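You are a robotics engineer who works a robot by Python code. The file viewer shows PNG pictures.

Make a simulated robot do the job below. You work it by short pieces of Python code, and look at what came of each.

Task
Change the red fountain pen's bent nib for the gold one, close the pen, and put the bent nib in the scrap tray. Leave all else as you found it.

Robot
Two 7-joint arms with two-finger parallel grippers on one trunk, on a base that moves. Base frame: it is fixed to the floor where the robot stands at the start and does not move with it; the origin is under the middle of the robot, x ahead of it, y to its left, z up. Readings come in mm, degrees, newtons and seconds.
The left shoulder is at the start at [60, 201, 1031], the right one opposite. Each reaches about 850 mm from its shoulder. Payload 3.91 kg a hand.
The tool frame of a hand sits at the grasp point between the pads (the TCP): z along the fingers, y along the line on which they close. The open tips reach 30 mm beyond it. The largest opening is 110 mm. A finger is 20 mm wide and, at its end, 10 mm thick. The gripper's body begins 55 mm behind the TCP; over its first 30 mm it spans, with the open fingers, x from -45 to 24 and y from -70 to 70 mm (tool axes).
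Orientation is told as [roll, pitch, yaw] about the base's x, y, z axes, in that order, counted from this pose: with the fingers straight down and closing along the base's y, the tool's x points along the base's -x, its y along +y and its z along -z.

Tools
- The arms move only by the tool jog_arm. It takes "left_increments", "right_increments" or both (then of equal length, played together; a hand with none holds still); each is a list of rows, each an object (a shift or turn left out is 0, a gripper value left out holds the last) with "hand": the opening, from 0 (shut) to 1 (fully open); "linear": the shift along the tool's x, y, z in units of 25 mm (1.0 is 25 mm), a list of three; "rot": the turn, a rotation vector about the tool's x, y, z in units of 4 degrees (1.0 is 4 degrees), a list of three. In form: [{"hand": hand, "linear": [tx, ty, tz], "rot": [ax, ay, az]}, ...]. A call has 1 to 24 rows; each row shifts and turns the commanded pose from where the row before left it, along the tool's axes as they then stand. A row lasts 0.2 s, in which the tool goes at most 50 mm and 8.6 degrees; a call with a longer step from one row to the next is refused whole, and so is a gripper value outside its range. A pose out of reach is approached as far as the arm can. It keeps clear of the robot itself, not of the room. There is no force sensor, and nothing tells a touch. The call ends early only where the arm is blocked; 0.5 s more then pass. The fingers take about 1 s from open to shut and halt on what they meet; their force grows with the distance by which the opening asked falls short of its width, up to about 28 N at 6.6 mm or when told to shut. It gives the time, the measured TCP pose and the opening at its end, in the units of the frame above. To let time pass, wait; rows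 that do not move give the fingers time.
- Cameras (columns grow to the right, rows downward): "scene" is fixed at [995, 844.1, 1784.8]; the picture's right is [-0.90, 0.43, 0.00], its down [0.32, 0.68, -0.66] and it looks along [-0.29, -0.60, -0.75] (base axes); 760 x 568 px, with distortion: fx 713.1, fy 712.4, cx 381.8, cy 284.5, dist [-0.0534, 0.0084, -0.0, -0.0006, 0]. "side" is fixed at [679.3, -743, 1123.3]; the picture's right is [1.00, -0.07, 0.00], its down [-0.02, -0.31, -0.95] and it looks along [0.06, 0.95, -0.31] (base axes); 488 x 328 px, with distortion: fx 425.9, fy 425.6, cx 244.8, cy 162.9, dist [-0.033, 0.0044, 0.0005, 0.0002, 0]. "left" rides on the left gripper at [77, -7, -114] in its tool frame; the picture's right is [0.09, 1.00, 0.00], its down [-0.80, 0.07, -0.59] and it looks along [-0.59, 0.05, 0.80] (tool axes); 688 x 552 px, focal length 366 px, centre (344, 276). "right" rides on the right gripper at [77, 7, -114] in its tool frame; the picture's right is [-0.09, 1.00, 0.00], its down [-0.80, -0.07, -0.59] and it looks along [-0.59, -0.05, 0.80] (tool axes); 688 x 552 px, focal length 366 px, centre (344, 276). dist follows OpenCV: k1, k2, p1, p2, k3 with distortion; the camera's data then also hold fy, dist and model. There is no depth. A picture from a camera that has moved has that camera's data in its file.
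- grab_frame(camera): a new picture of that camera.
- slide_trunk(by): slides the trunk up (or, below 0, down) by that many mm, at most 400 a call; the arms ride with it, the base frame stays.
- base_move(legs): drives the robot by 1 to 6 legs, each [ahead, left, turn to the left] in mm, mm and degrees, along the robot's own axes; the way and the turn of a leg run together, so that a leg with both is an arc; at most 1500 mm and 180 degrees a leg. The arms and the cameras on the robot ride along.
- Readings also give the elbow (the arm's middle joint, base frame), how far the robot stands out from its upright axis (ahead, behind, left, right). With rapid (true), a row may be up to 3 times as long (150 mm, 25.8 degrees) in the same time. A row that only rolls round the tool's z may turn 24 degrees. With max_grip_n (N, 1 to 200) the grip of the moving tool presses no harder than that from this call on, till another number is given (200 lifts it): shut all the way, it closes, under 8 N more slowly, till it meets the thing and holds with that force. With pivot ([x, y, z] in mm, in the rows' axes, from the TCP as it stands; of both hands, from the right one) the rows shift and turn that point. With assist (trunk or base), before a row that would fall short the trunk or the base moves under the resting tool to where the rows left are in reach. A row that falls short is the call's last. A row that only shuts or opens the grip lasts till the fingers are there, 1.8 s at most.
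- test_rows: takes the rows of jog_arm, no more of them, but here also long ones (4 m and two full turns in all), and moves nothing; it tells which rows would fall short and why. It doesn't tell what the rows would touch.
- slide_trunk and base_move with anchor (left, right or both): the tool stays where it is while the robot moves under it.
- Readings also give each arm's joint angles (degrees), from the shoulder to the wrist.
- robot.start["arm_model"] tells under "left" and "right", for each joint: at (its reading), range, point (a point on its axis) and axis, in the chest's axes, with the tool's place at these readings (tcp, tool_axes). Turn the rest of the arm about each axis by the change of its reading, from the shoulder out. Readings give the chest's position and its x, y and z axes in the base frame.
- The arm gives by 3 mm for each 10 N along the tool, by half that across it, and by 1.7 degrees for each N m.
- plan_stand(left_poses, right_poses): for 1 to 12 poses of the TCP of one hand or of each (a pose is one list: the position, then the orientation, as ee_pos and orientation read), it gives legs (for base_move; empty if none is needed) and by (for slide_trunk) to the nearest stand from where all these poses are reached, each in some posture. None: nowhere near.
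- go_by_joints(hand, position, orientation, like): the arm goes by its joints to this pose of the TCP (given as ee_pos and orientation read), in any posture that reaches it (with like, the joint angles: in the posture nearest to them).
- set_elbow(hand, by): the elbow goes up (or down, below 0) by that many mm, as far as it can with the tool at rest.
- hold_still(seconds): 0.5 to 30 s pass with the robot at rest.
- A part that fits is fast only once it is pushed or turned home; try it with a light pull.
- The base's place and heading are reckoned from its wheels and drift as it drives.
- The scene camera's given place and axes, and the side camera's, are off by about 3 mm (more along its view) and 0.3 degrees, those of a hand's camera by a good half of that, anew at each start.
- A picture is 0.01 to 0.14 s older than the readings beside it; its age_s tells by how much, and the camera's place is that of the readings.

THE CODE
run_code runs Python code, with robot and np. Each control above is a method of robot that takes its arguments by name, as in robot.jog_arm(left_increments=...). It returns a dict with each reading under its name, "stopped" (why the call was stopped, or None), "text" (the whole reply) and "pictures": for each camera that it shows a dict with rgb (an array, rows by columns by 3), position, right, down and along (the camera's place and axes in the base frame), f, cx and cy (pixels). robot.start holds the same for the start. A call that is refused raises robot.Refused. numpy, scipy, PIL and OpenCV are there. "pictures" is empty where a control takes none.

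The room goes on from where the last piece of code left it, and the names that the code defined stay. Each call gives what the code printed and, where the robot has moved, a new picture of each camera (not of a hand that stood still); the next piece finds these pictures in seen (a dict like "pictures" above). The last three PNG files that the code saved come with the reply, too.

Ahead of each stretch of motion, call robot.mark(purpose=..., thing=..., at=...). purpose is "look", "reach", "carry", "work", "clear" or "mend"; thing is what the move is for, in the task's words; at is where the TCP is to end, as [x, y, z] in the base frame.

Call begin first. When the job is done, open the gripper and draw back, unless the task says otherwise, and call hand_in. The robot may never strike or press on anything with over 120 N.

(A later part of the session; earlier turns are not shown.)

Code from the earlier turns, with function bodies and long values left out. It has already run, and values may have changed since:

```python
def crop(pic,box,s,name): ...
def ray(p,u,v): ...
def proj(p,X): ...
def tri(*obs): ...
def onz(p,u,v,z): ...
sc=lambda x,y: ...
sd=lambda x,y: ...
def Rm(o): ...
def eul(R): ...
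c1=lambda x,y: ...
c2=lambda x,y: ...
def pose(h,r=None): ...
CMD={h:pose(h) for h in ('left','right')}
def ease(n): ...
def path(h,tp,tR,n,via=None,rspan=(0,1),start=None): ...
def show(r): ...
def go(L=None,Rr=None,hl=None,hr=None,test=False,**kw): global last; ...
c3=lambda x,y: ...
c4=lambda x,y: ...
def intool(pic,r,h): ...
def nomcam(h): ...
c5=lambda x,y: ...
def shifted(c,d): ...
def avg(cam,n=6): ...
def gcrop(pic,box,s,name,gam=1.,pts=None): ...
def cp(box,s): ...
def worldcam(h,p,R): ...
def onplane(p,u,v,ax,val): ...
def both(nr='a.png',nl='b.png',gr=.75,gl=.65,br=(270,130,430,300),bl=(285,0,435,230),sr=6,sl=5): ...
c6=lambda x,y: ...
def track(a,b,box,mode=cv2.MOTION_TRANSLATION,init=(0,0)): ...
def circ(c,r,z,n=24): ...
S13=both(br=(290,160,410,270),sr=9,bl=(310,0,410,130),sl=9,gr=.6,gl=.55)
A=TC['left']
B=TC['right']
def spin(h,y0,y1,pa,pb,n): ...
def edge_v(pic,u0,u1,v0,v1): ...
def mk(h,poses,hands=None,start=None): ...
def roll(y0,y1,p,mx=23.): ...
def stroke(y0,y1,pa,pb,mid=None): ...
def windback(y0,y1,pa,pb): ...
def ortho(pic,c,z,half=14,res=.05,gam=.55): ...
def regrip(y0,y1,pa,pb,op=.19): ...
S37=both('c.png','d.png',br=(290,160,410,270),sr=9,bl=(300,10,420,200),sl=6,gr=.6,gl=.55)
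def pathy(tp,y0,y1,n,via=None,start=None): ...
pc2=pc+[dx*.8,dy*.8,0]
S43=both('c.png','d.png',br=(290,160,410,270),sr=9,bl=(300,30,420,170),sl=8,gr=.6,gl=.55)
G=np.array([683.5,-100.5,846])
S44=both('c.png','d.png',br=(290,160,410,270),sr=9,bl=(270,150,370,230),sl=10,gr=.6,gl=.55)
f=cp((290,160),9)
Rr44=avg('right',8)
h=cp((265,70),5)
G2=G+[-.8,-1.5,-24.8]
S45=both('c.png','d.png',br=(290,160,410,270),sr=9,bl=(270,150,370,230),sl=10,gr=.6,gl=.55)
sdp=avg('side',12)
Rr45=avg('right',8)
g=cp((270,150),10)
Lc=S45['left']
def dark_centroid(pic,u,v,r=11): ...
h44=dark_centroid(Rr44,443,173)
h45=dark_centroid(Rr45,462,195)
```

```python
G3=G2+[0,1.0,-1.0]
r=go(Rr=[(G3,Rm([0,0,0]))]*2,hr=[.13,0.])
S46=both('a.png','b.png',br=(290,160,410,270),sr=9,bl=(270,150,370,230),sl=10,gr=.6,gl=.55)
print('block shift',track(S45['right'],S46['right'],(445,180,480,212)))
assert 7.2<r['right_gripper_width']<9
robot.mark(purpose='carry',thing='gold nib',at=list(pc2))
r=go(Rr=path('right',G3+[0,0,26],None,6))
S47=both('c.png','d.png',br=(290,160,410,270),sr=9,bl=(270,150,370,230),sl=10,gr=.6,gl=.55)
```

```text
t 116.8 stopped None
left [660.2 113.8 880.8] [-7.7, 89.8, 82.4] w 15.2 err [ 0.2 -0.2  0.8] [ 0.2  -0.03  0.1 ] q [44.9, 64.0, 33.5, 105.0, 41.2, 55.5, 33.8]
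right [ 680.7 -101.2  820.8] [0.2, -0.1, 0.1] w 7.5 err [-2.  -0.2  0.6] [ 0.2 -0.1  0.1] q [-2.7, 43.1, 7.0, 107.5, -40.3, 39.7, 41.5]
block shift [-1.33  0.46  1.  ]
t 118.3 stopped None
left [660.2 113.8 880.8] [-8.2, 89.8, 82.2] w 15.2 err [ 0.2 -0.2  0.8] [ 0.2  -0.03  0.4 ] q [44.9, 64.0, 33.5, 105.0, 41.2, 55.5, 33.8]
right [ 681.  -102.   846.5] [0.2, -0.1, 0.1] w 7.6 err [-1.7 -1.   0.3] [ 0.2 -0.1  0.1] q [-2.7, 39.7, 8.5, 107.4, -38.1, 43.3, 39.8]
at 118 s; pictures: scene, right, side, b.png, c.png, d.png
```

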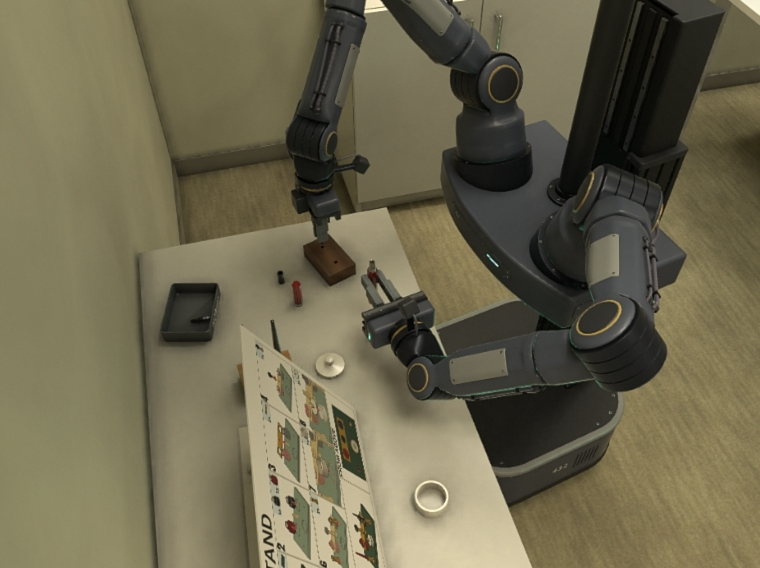

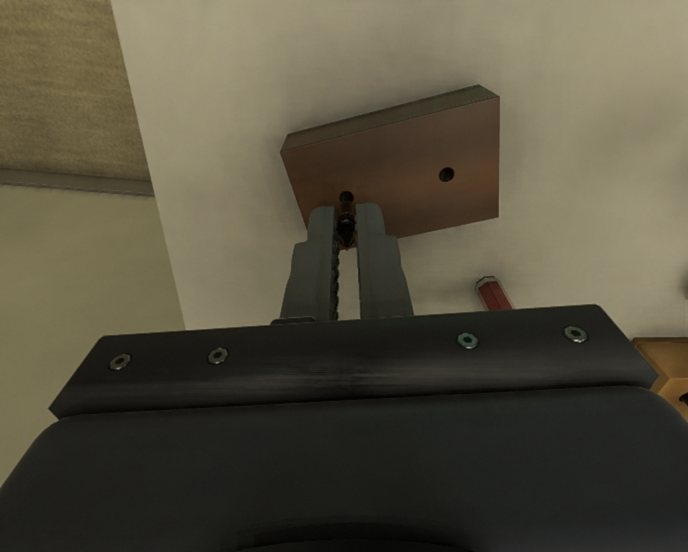

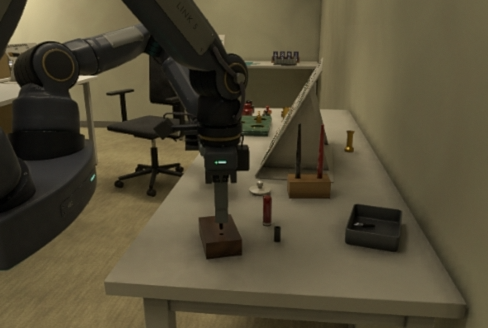

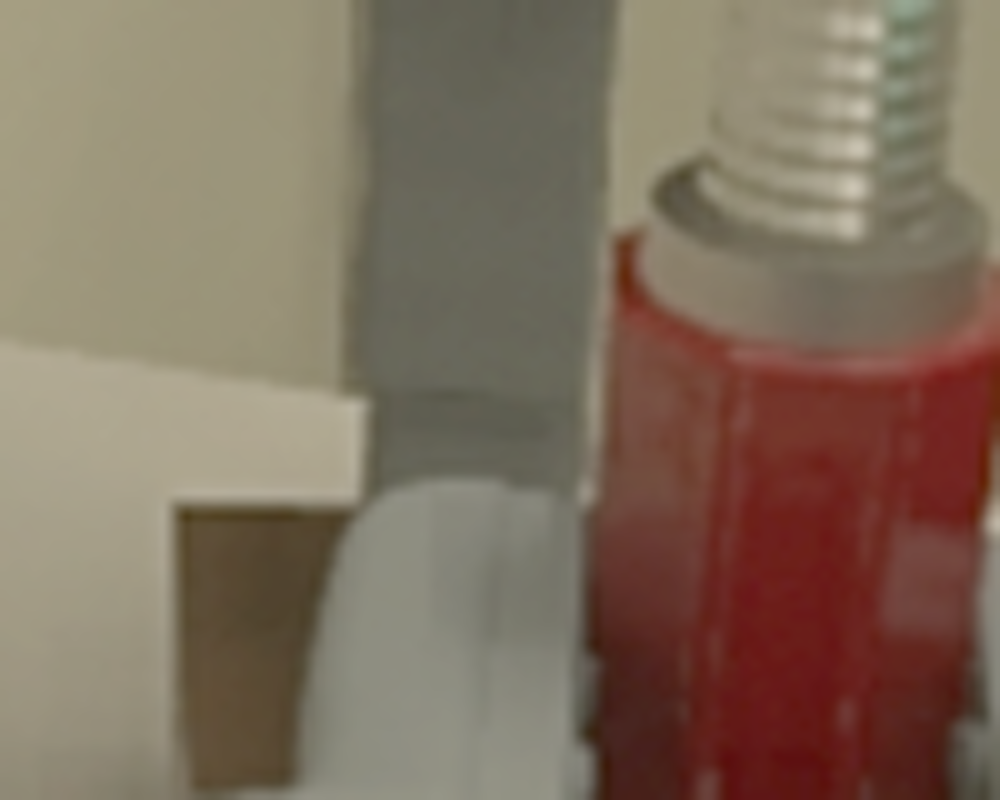

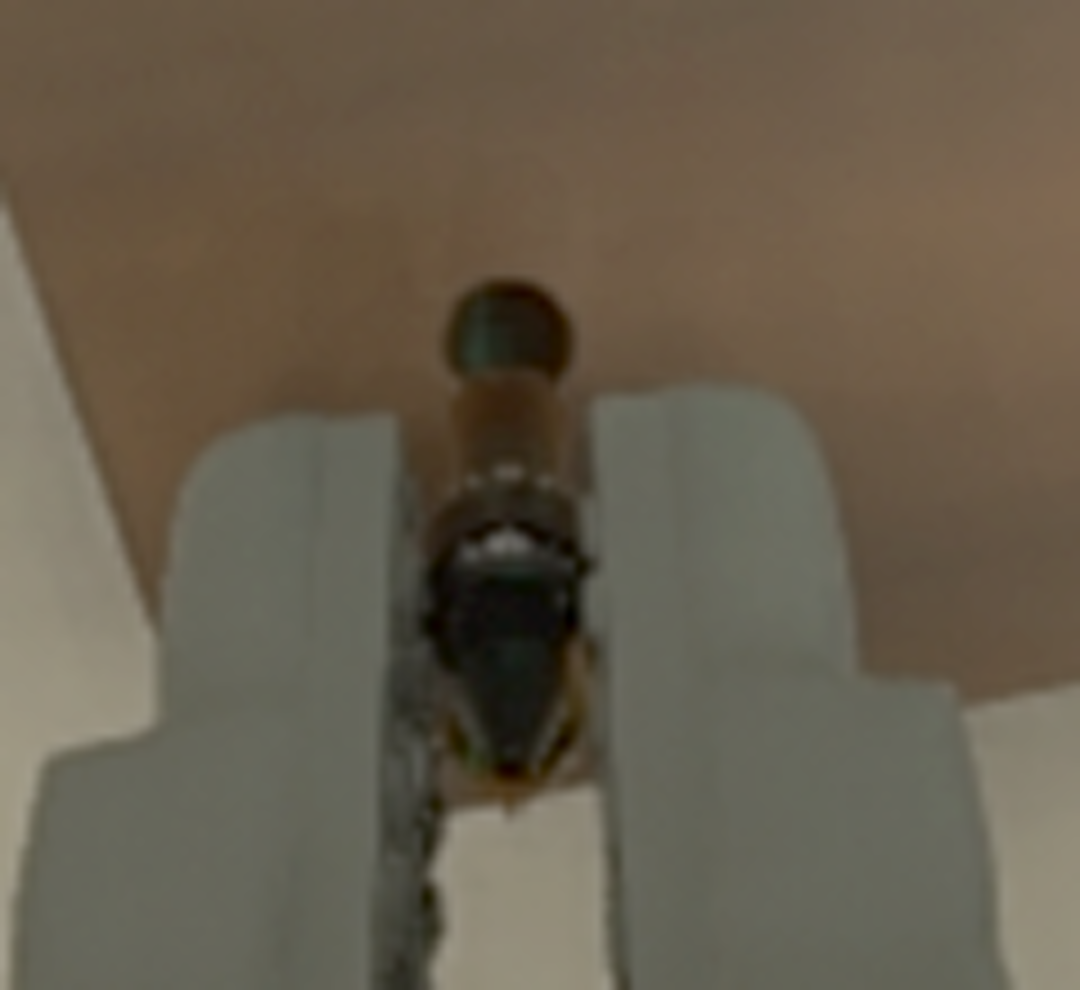

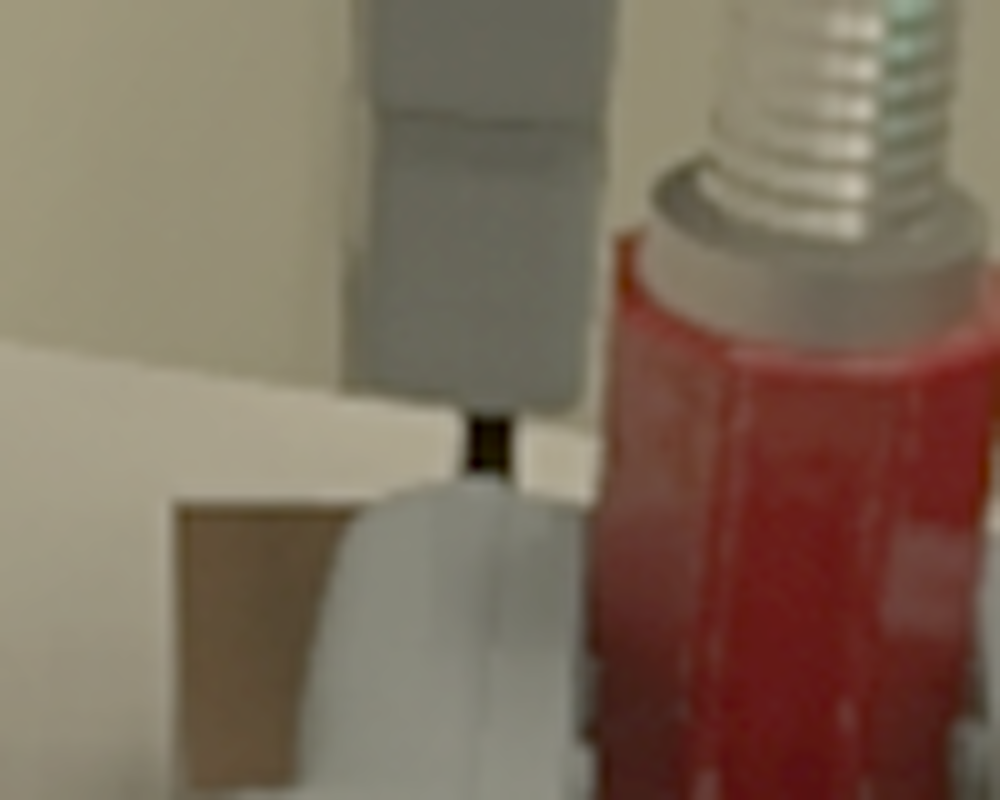

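```python
robot.mark(purpose='carry',thing='gold nib',at=list(pc2))
ph=pc2+[-.3,0,22]
r=go(Rr=path('right',ph,None,12,via=[[679,-78,915],[668,15,985],[663,80,992]]))
S48=both('c.png','d.png',br=(290,160,410,270),sr=9,bl=(300,30,420,170),sl=8,gr=.6,gl=.55)
```

```text
t 121.2 stopped None
left [660.2 114.2 880.8] [-8.9, 89.9, 81.3] w 15.2 err [0.2 0.2 0.8] [ 0.1  -0.02  0.2 ] q [44.9, 64.0, 33.5, 104.9, 41.2, 55.5, 33.8]
right [660.1  93.6 976.9] [0.1, -0.1, 0.1] w 7.6 err [-2.   0.3 -0.1] [ 0.1 -0.1  0.1] q [-27.0, 42.1, 17.9, 88.8, -29.0, 67.5, 57.1]
at 121 s; pictures: scene, right, side, c.png, d.png
```

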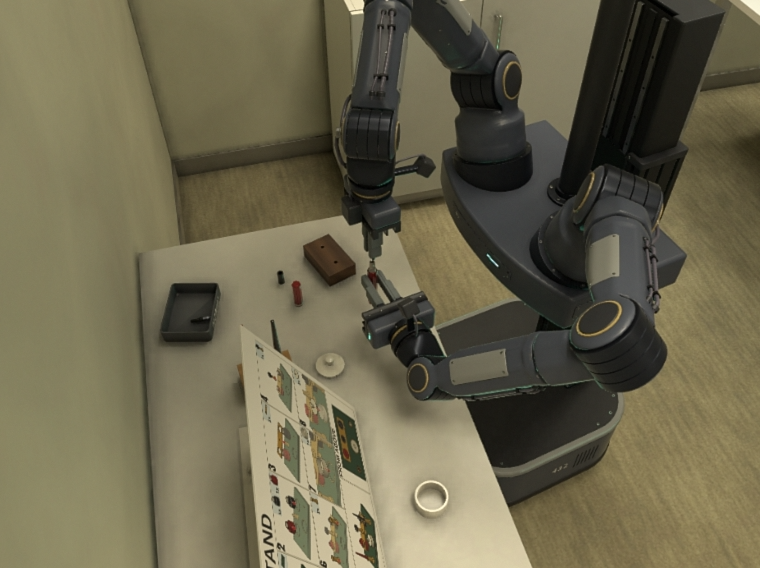

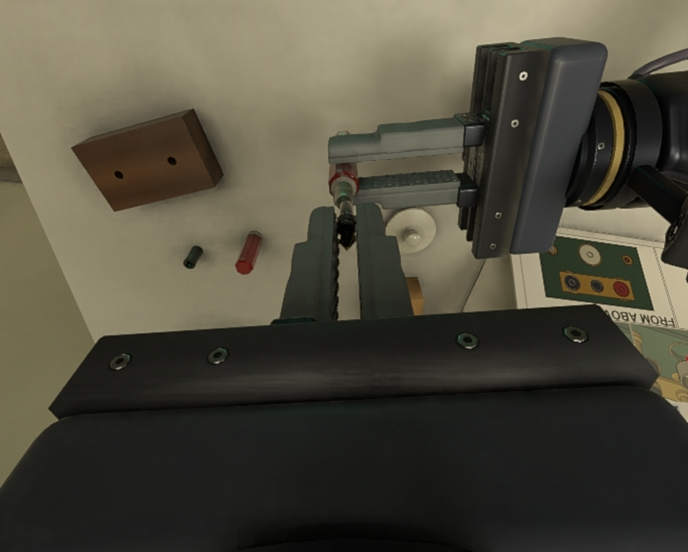

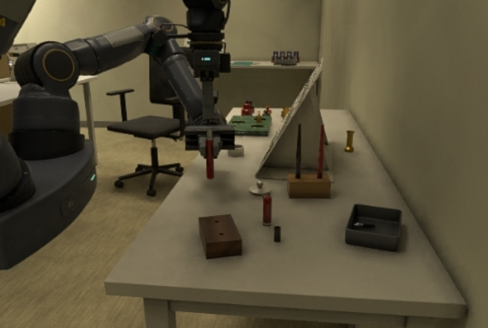

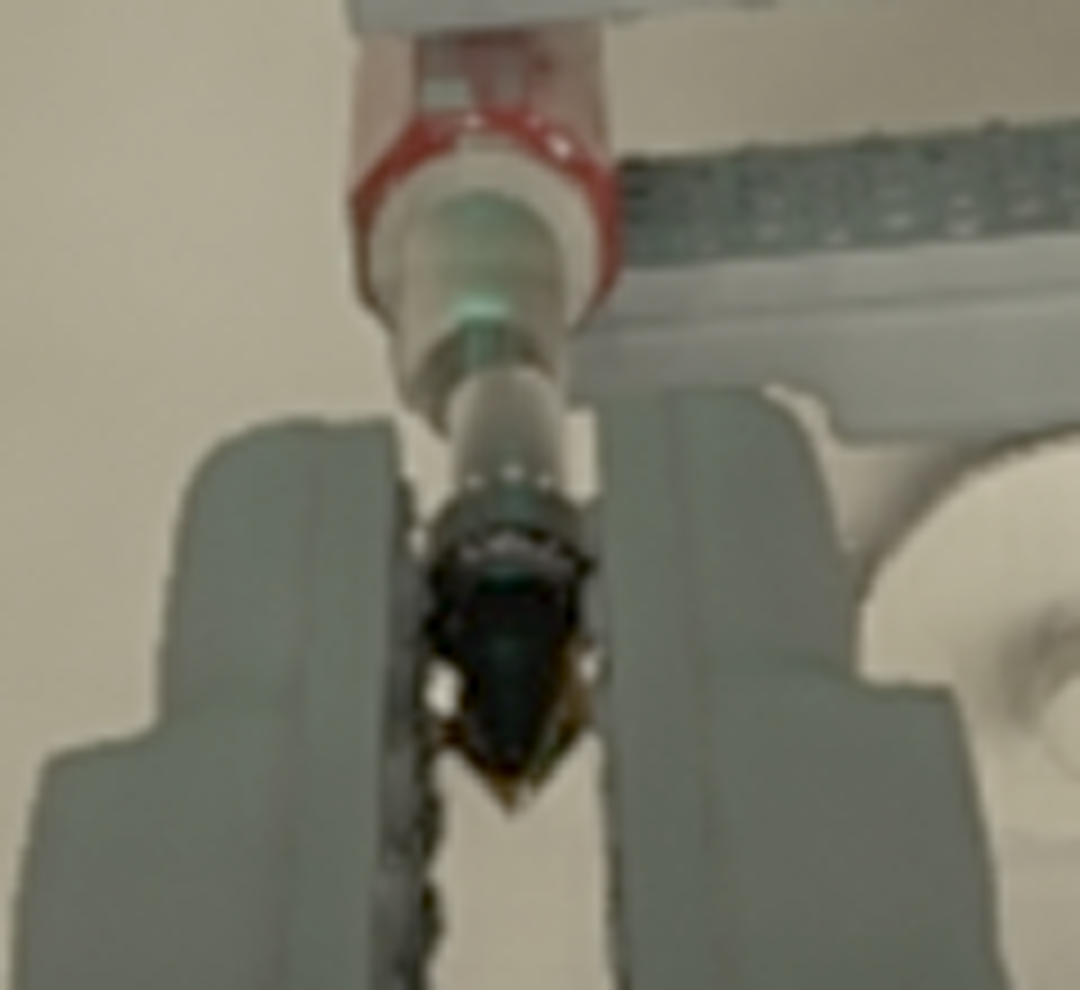

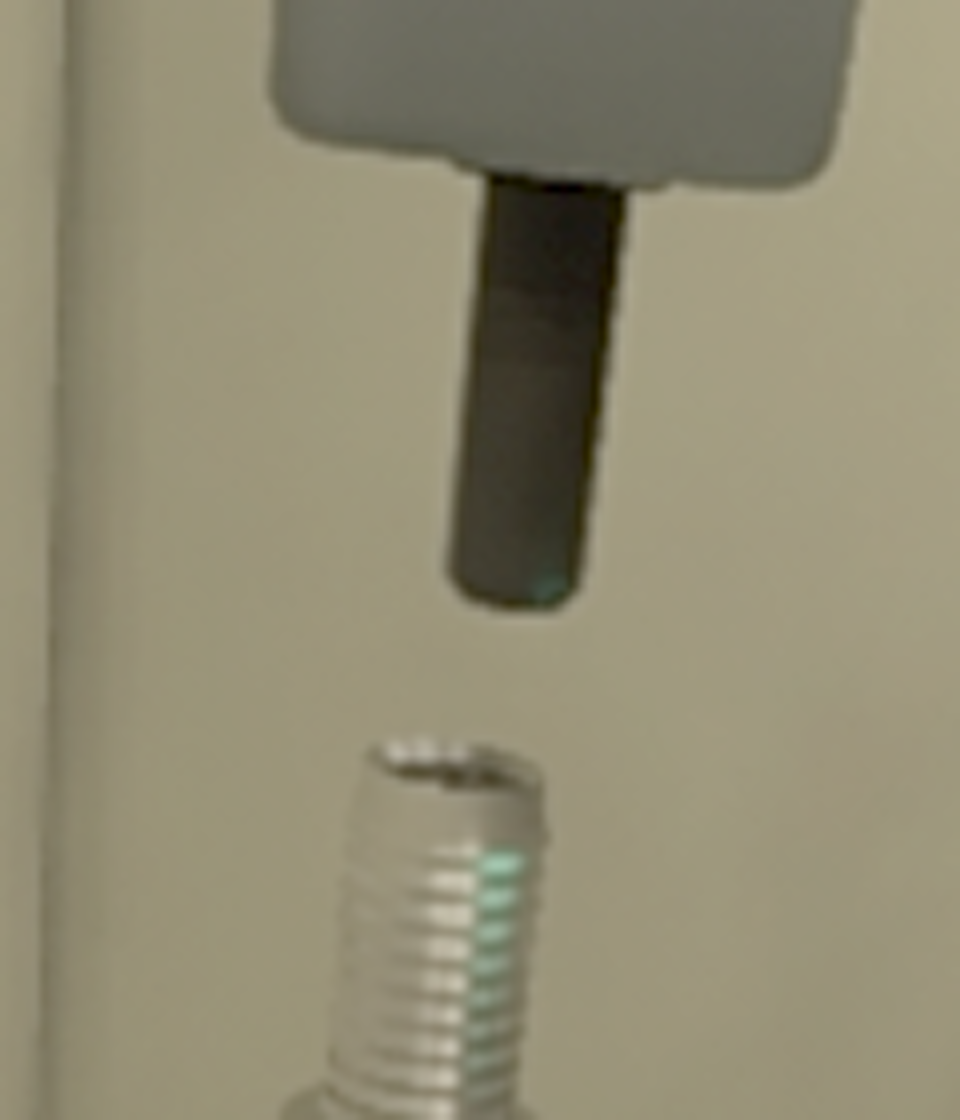

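```python
f=cp((290,160),9);g=cp((300,30),8)
e=(onz(A,*g(446,565),23)+onz(A,*g(583,578),23))/2;t=(onz(A,*g(484,190),23)+onz(A,*g(628,200),23))/2
print('shank low',e,'high',t,'end',onz(A,*g(513,603),23))
s=(onz(B,*f(411,390),52.9)+onz(B,*f(556,378),52.9))/2;sh=(onz(B,*f(449,425),45)+onz(B,*f(562,415),45))/2
bar=(onz(B,*f(351,220),72)+onz(B,*f(621,205),72))/2
print('stub',s,'shank',sh,'barrel',bar)
dx=e[1]-.6;dy=(s[1]+bar[1])/2-sh[1];print(dx,dy)
assert abs(dx)<3 and abs(dy)<2.5
ph2=ph+[dx,dy,-4.5]
r=go(Rr=path('right',ph2,None,3))
S49=both('c.png','d.png',br=(290,160,410,270),sr=9,bl=(300,30,420,170),sl=8,gr=.6,gl=.55)
```

```text
shank low [51.5  2.3 23. ] high [65.4  2.3 23. ] end [50.3  2.4 23. ]
stub [-0.4 -0.5 52.9] shank [ 1.15  0.85 45.  ] barrel [ 1.65 -0.2  72.  ]
1.6999999999999997 -1.1999999999999997
t 122.0 stopped None
left [660.2 114.2 880.7] [-7.3, 89.7, 82.9] w 15.2 err [0.2 0.2 0.7] [ 0.3  -0.04  0.2 ] q [44.9, 64.1, 33.5, 104.9, 41.2, 55.5, 33.8]
right [661.3  93.4 973.2] [0.2, -0.1, 0.1] w 7.6 err [-2.5  1.3  0.7] [ 0.2 -0.1  0.1] q [-26.7, 42.5, 17.7, 88.9, -29.2, 66.9, 56.9]
at 122 s; pictures: scene, right, side, c.png, d.png
```

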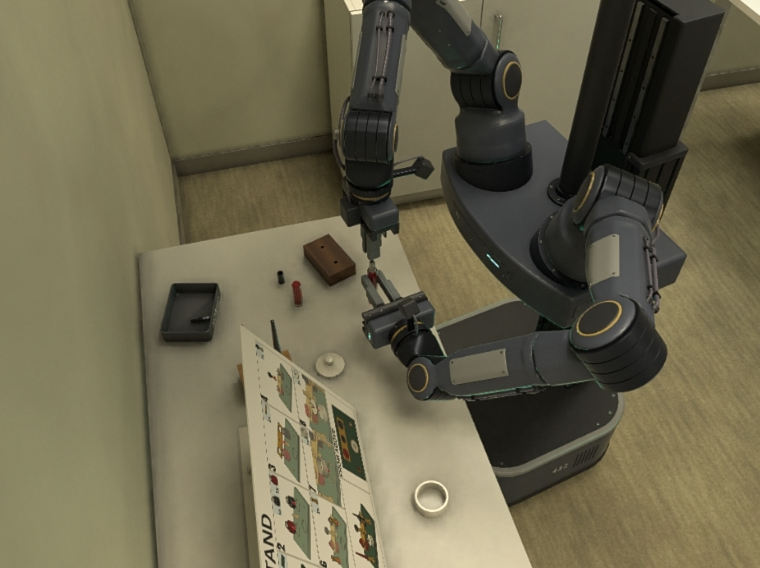

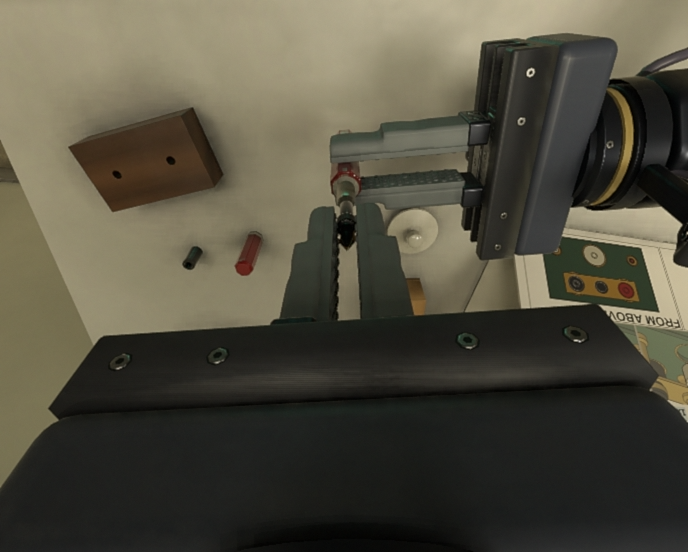

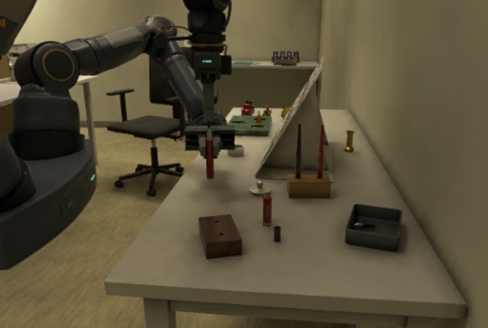

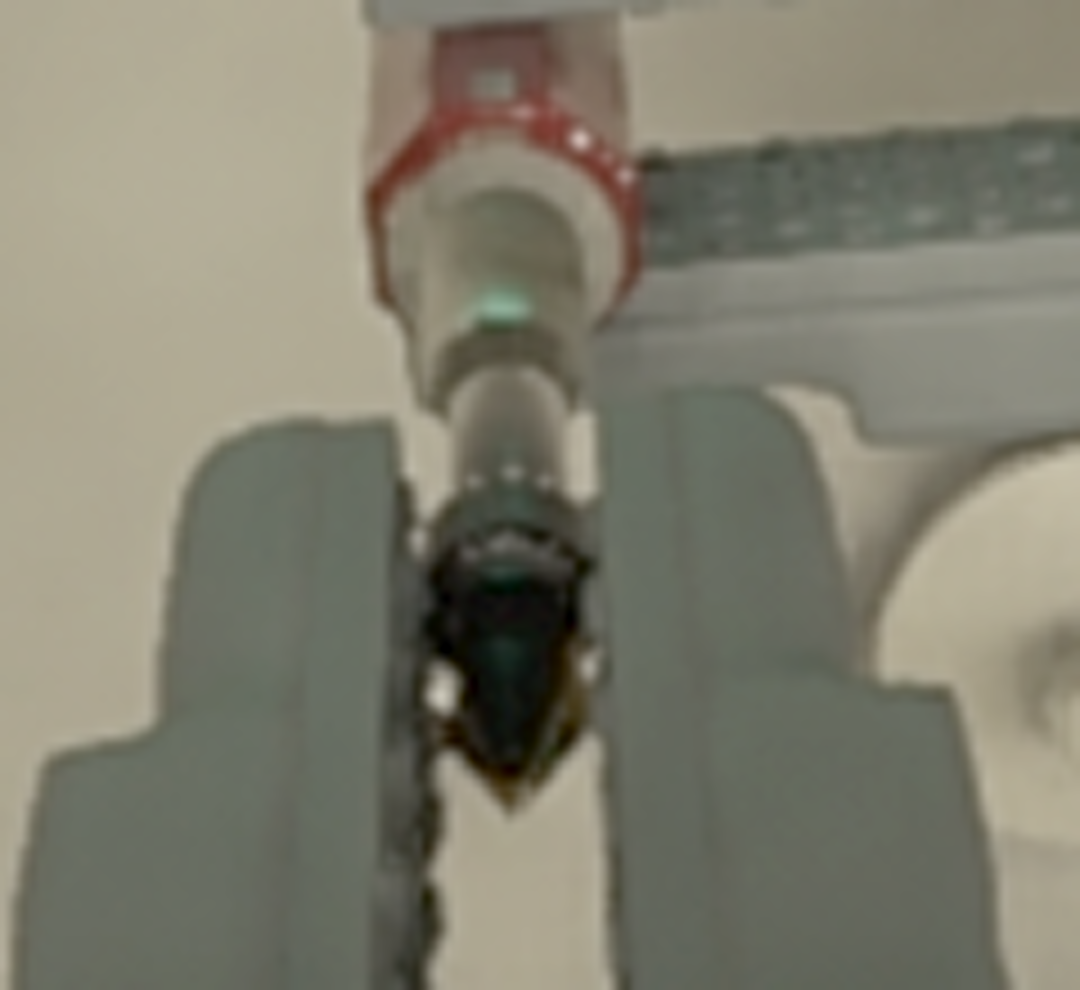

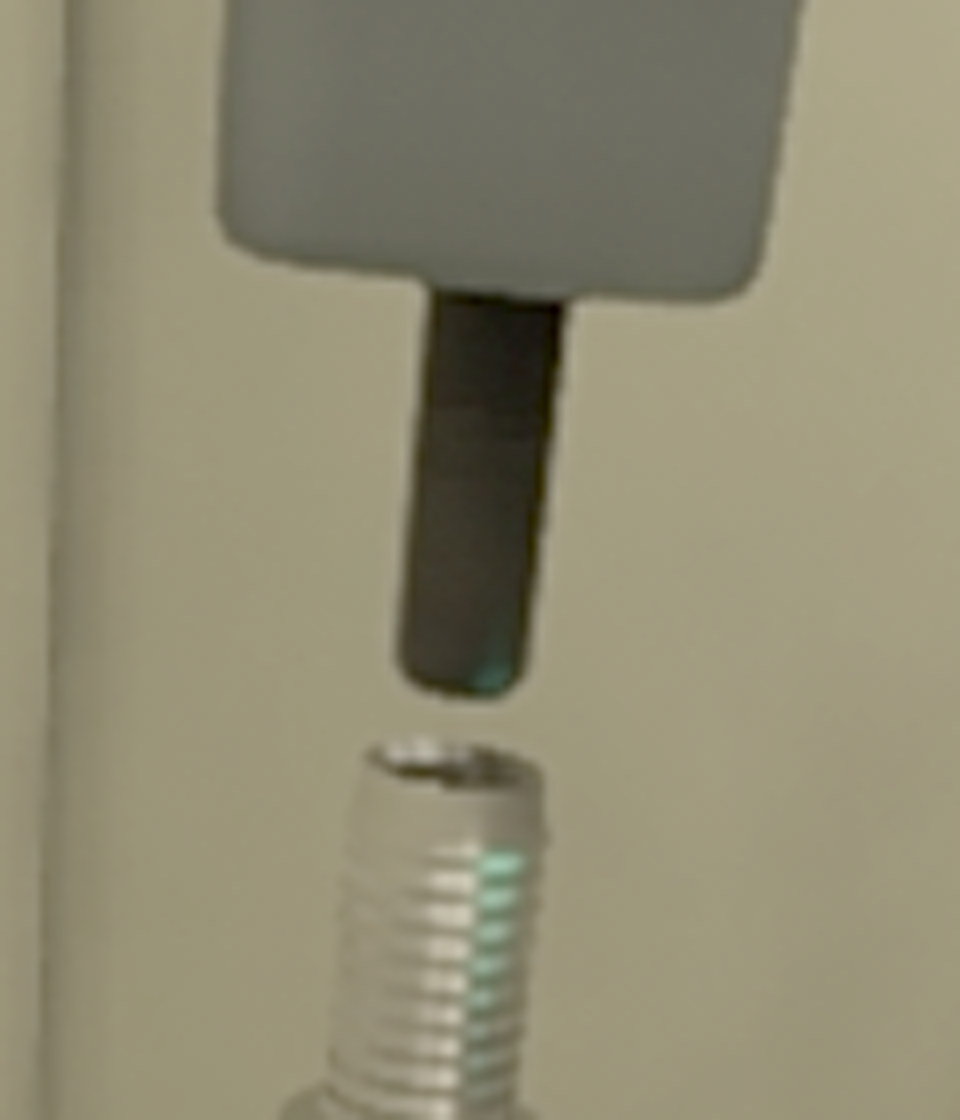

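```python
def load(S):
    L=S['left'];return track(S43['left'],L,(20,205,100,250)),track(S43['left'],L,(495,30,535,90))
print('end',onz(A,*g(461,690),23),load(S49))
robot.mark(purpose='work',thing='gold nib',at=list(ph2+[0,0,-20]))
r=go(Rr=path('right',ph2+[.15,-.1,-10],None,4))
S50=both('a.png','b.png',br=(290,160,410,270),sr=9,bl=(300,30,420,170),sl=8,gr=.6,gl=.55)
print(load(S50))
```

```text
end [46.6  0.5 23. ] (array([ 0.17, -0.12,  1.  ]), array([0.06, 0.1 , 1.  ]))
t 123.1 stopped None
left [660.5 114.2 880.2] [7.5, 89.6, 97.8] w 15.2 err [0.5 0.2 0.2] [0.4  0.05 0.3 ] q [44.9, 64.0, 33.4, 104.9, 41.2, 55.4, 33.8]
right [662.   92.1 964.6] [0.2, 0.0, 0.1] w 7.6 err [-2.   0.1  2.1] [0.2 0.  0.1] q [-26.5, 43.2, 17.3, 89.6, -29.5, 65.6, 57.0]
(array([ 0.22, -1.64,  1.  ]), array([ 0.92, -0.97,  1.  ]))
at 123 s; pictures: scene, right, left, side, a.png, b.png
```

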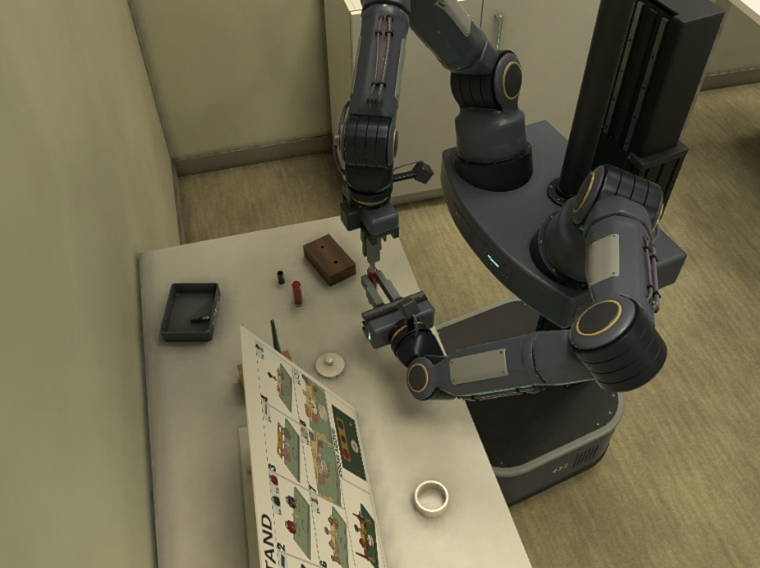

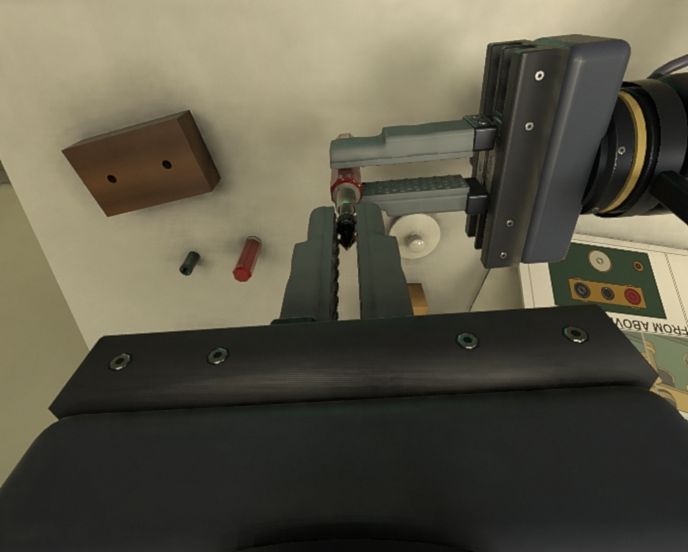

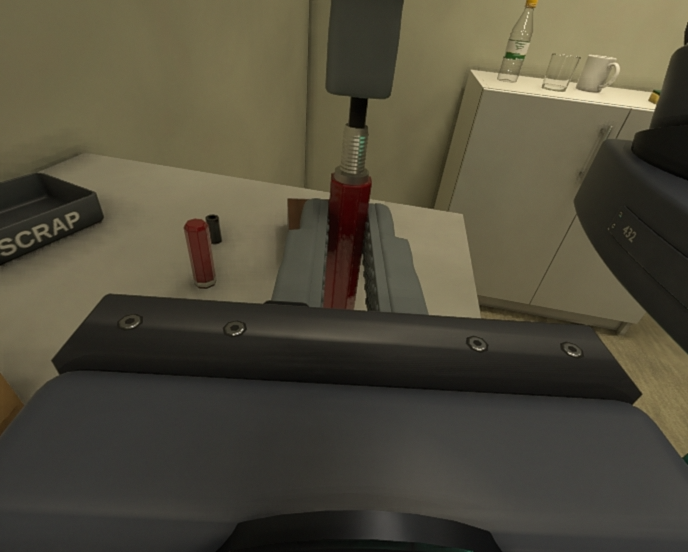

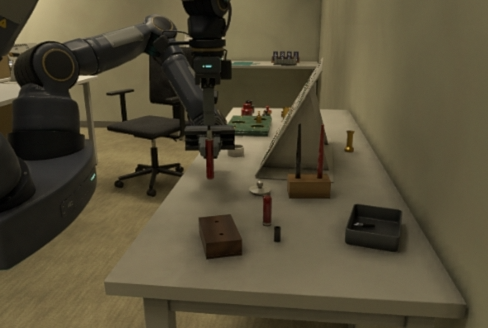

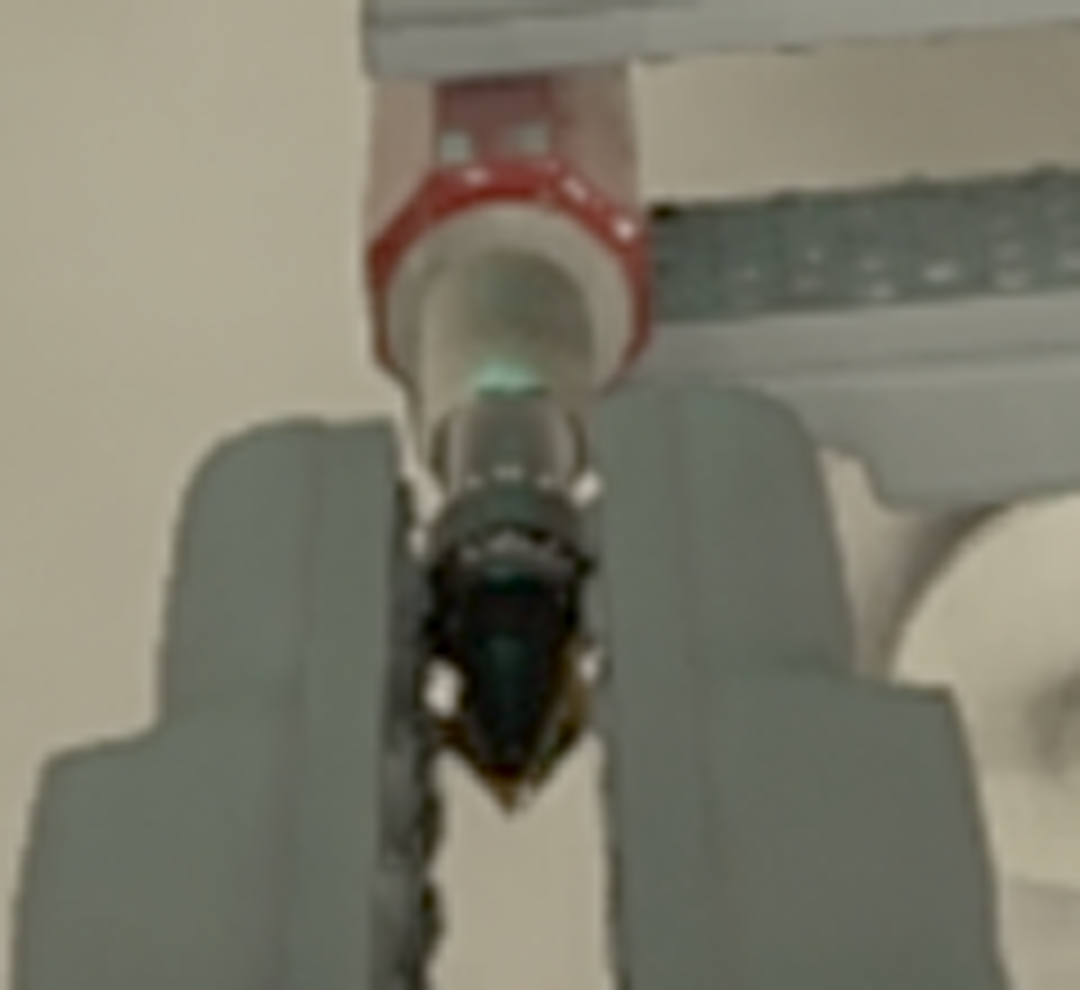

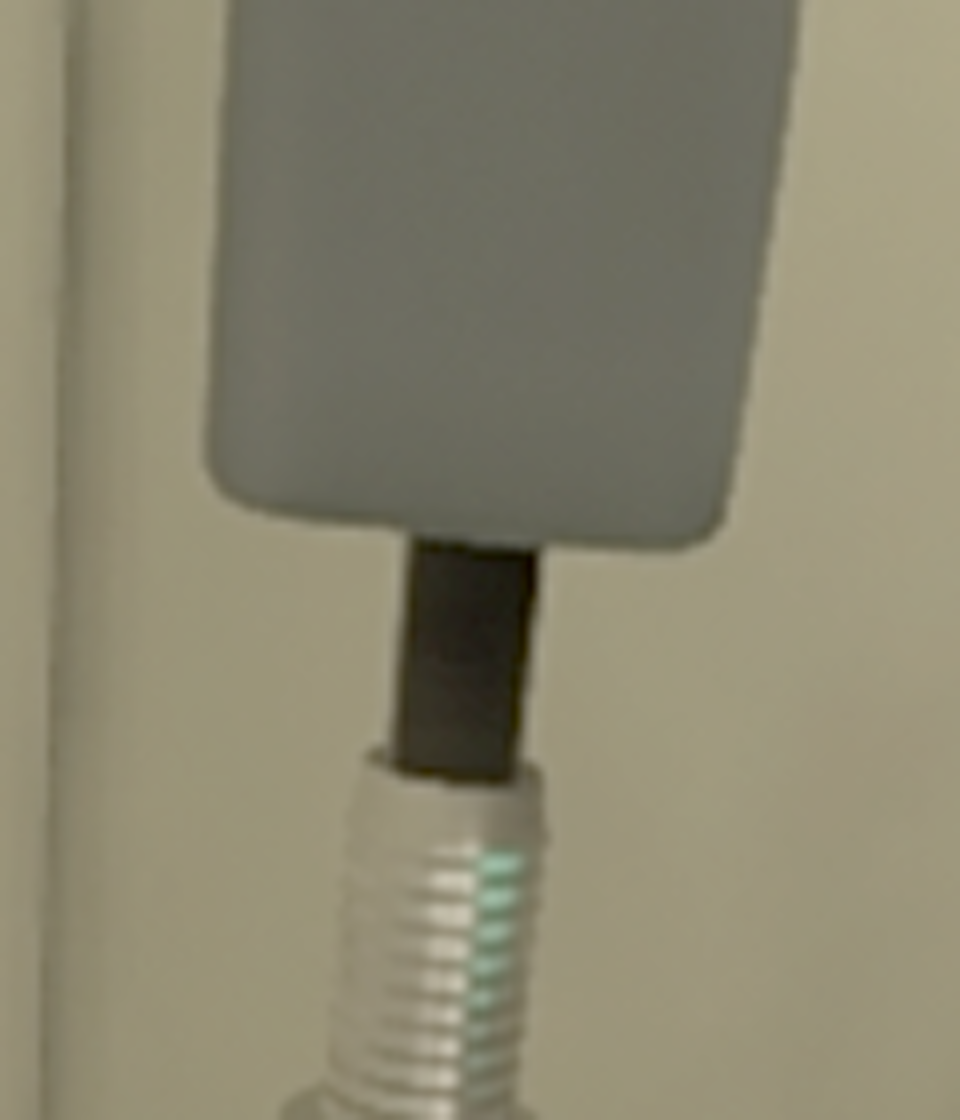

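```python
p,R=CMD['right']
r=go(Rr=path('right',p+[0,0,-14.5],None,6))
S51=both('a.png','b.png',br=(290,160,410,270),sr=9,bl=(300,60,420,200),sl=8,gr=.6,gl=.55)
print(track(S43['left'],S51['left'],(20,205,100,250),init=(0,-4)))
```

```text
t 124.6 stopped None
left [659.8 115.  879.4] [11.3, 89.4, 101.6] w 15.2 err [-0.2  1.  -0.6] [0.59 0.12 0.3 ] q [44.8, 64.0, 33.3, 104.9, 41.2, 55.2, 33.9]
right [662.2  90.4 951.1] [0.3, 0.0, 0.1] w 7.6 err [-1.8 -1.6  3.1] [0.3 0.  0.1] q [-26.3, 44.0, 16.8, 90.6, -30.0, 63.6, 57.4]
[ 0.13 -4.28  1.  ]
at 125 s; pictures: scene, right, left, side, a.png, b.png
```

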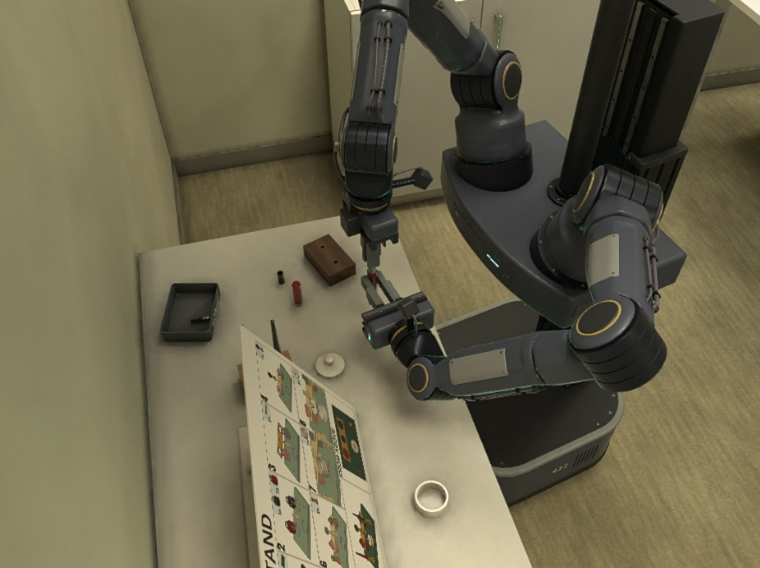

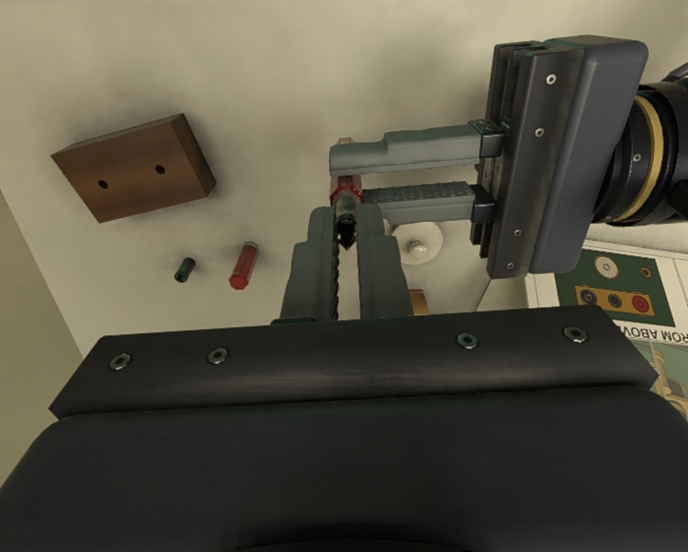

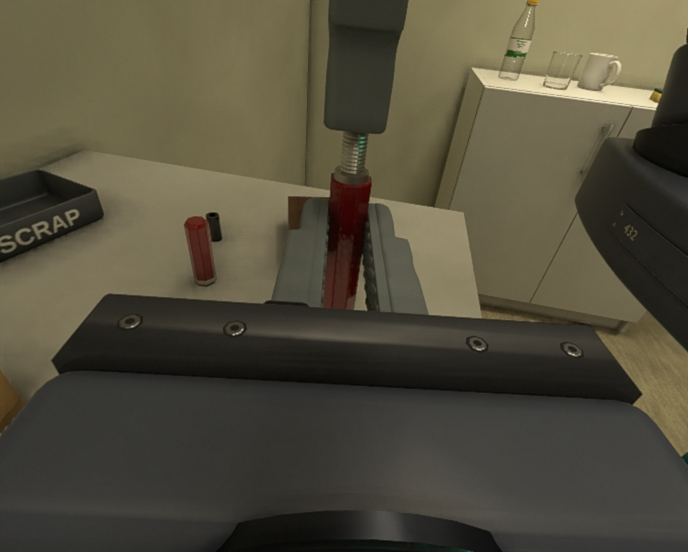

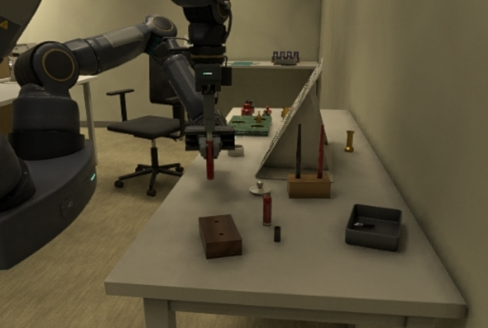

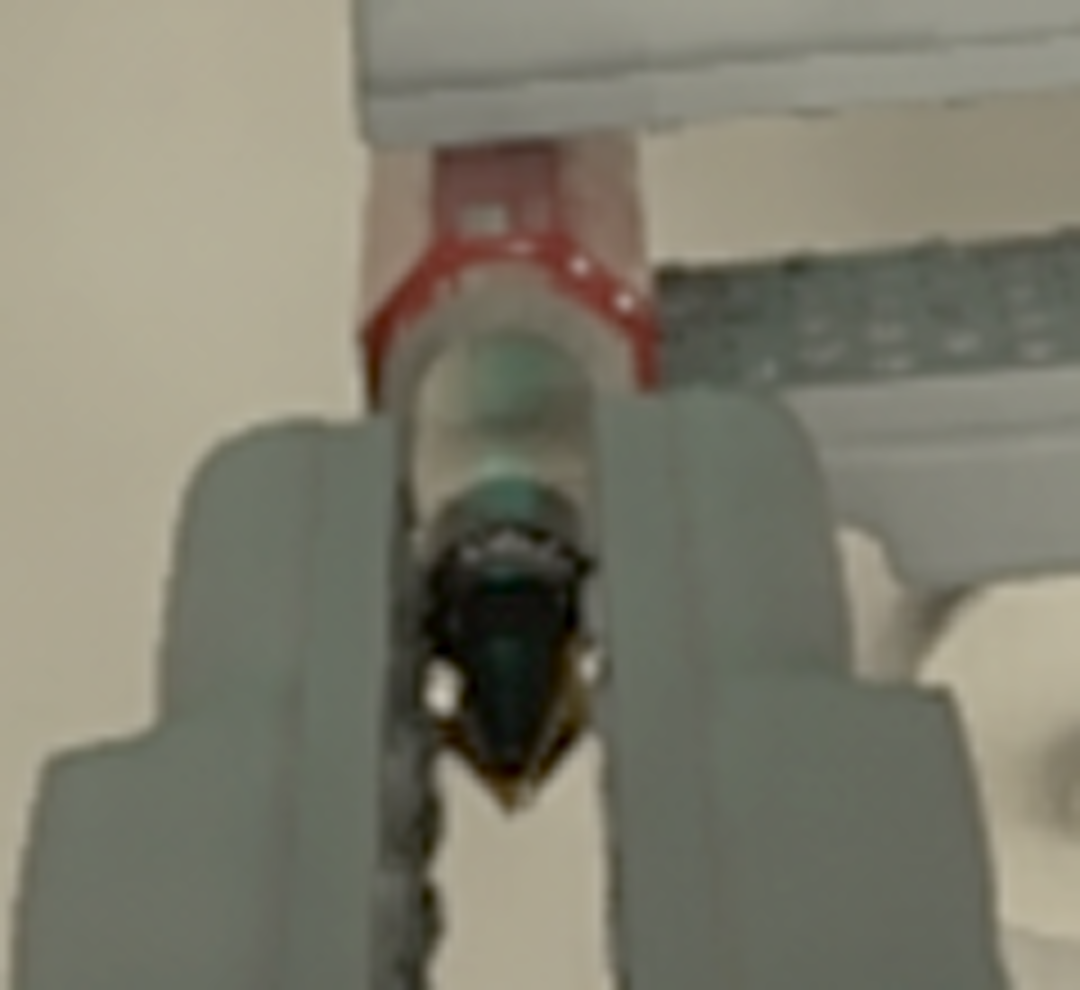

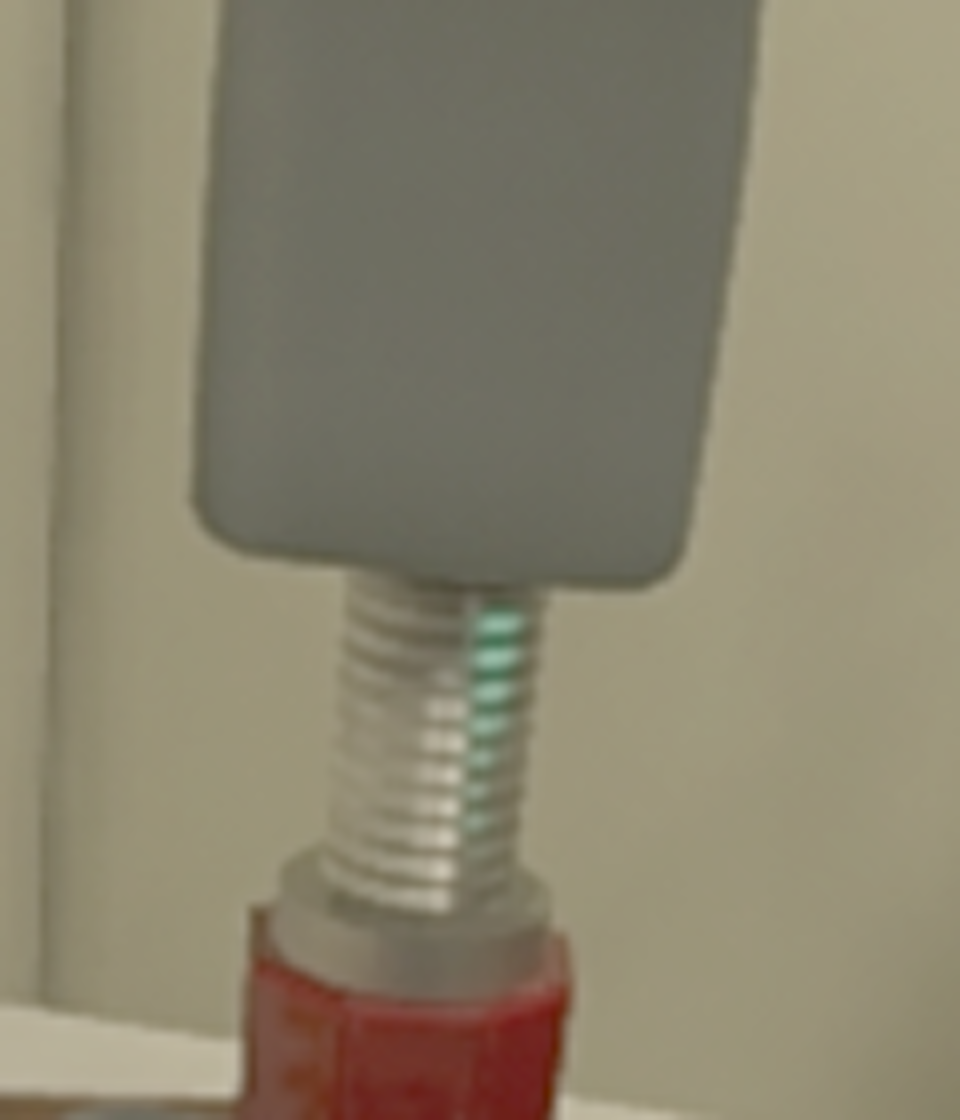

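```python
p,R=CMD['right']
robot.mark(purpose='clear',thing='gold nib',at=list(p+[0,0,42]))
q=p+[0,0,2.5]
r=go(Rr=[(q,R)],hr=[.22])
r=go(Rr=path('right',q+[0,0,38],None,4))
S52=both('a.png','b.png',br=(290,160,410,270),sr=9,bl=(300,10,420,200),sl=6,gr=.6,gl=.55)
print('collar top vs old',track(S37['left'],S52['left'],(340,100,375,112)),'collar bottom',track(S37['left'],S52['left'],(340,116,375,134)))
```

```text
t 125.4 stopped None
left [660.2 114.  880. ] [-18.3, 89.8, 71.6] w 15.2 err [0.2 0.  0. ] [ 0.19 -0.06 -0.1 ] q [44.9, 64.0, 33.5, 105.0, 41.2, 55.6, 33.8]
right [662.7  91.4 952.5] [0.3, 0.0, 0.1] w 23.9 err [-1.3 -0.6  2. ] [0.3 0.  0.1] q [-26.2, 44.0, 16.7, 90.6, -30.0, 63.6, 57.3]
t 126.6 stopped None
left [660.3 114.  879.7] [-8.2, 89.9, 82.1] w 15.2 err [ 0.3  0.  -0.3] [ 0.1  -0.01  0.3 ] q [44.9, 64.1, 33.5, 104.9, 41.2, 55.5, 33.8]
right [661.5  91.2 988.5] [0.3, 0.0, 0.1] w 23.9 err [-2.5 -0.8  0. ] [0.3 0.  0.1] q [-27.1, 41.3, 17.7, 87.7, -28.1, 69.1, 56.0]
collar top vs old [-0.03  3.14  0.94] collar bottom [0.42 0.68 1.  ]
at 127 s; pictures: scene, right, left, side, a.png, b.png
```

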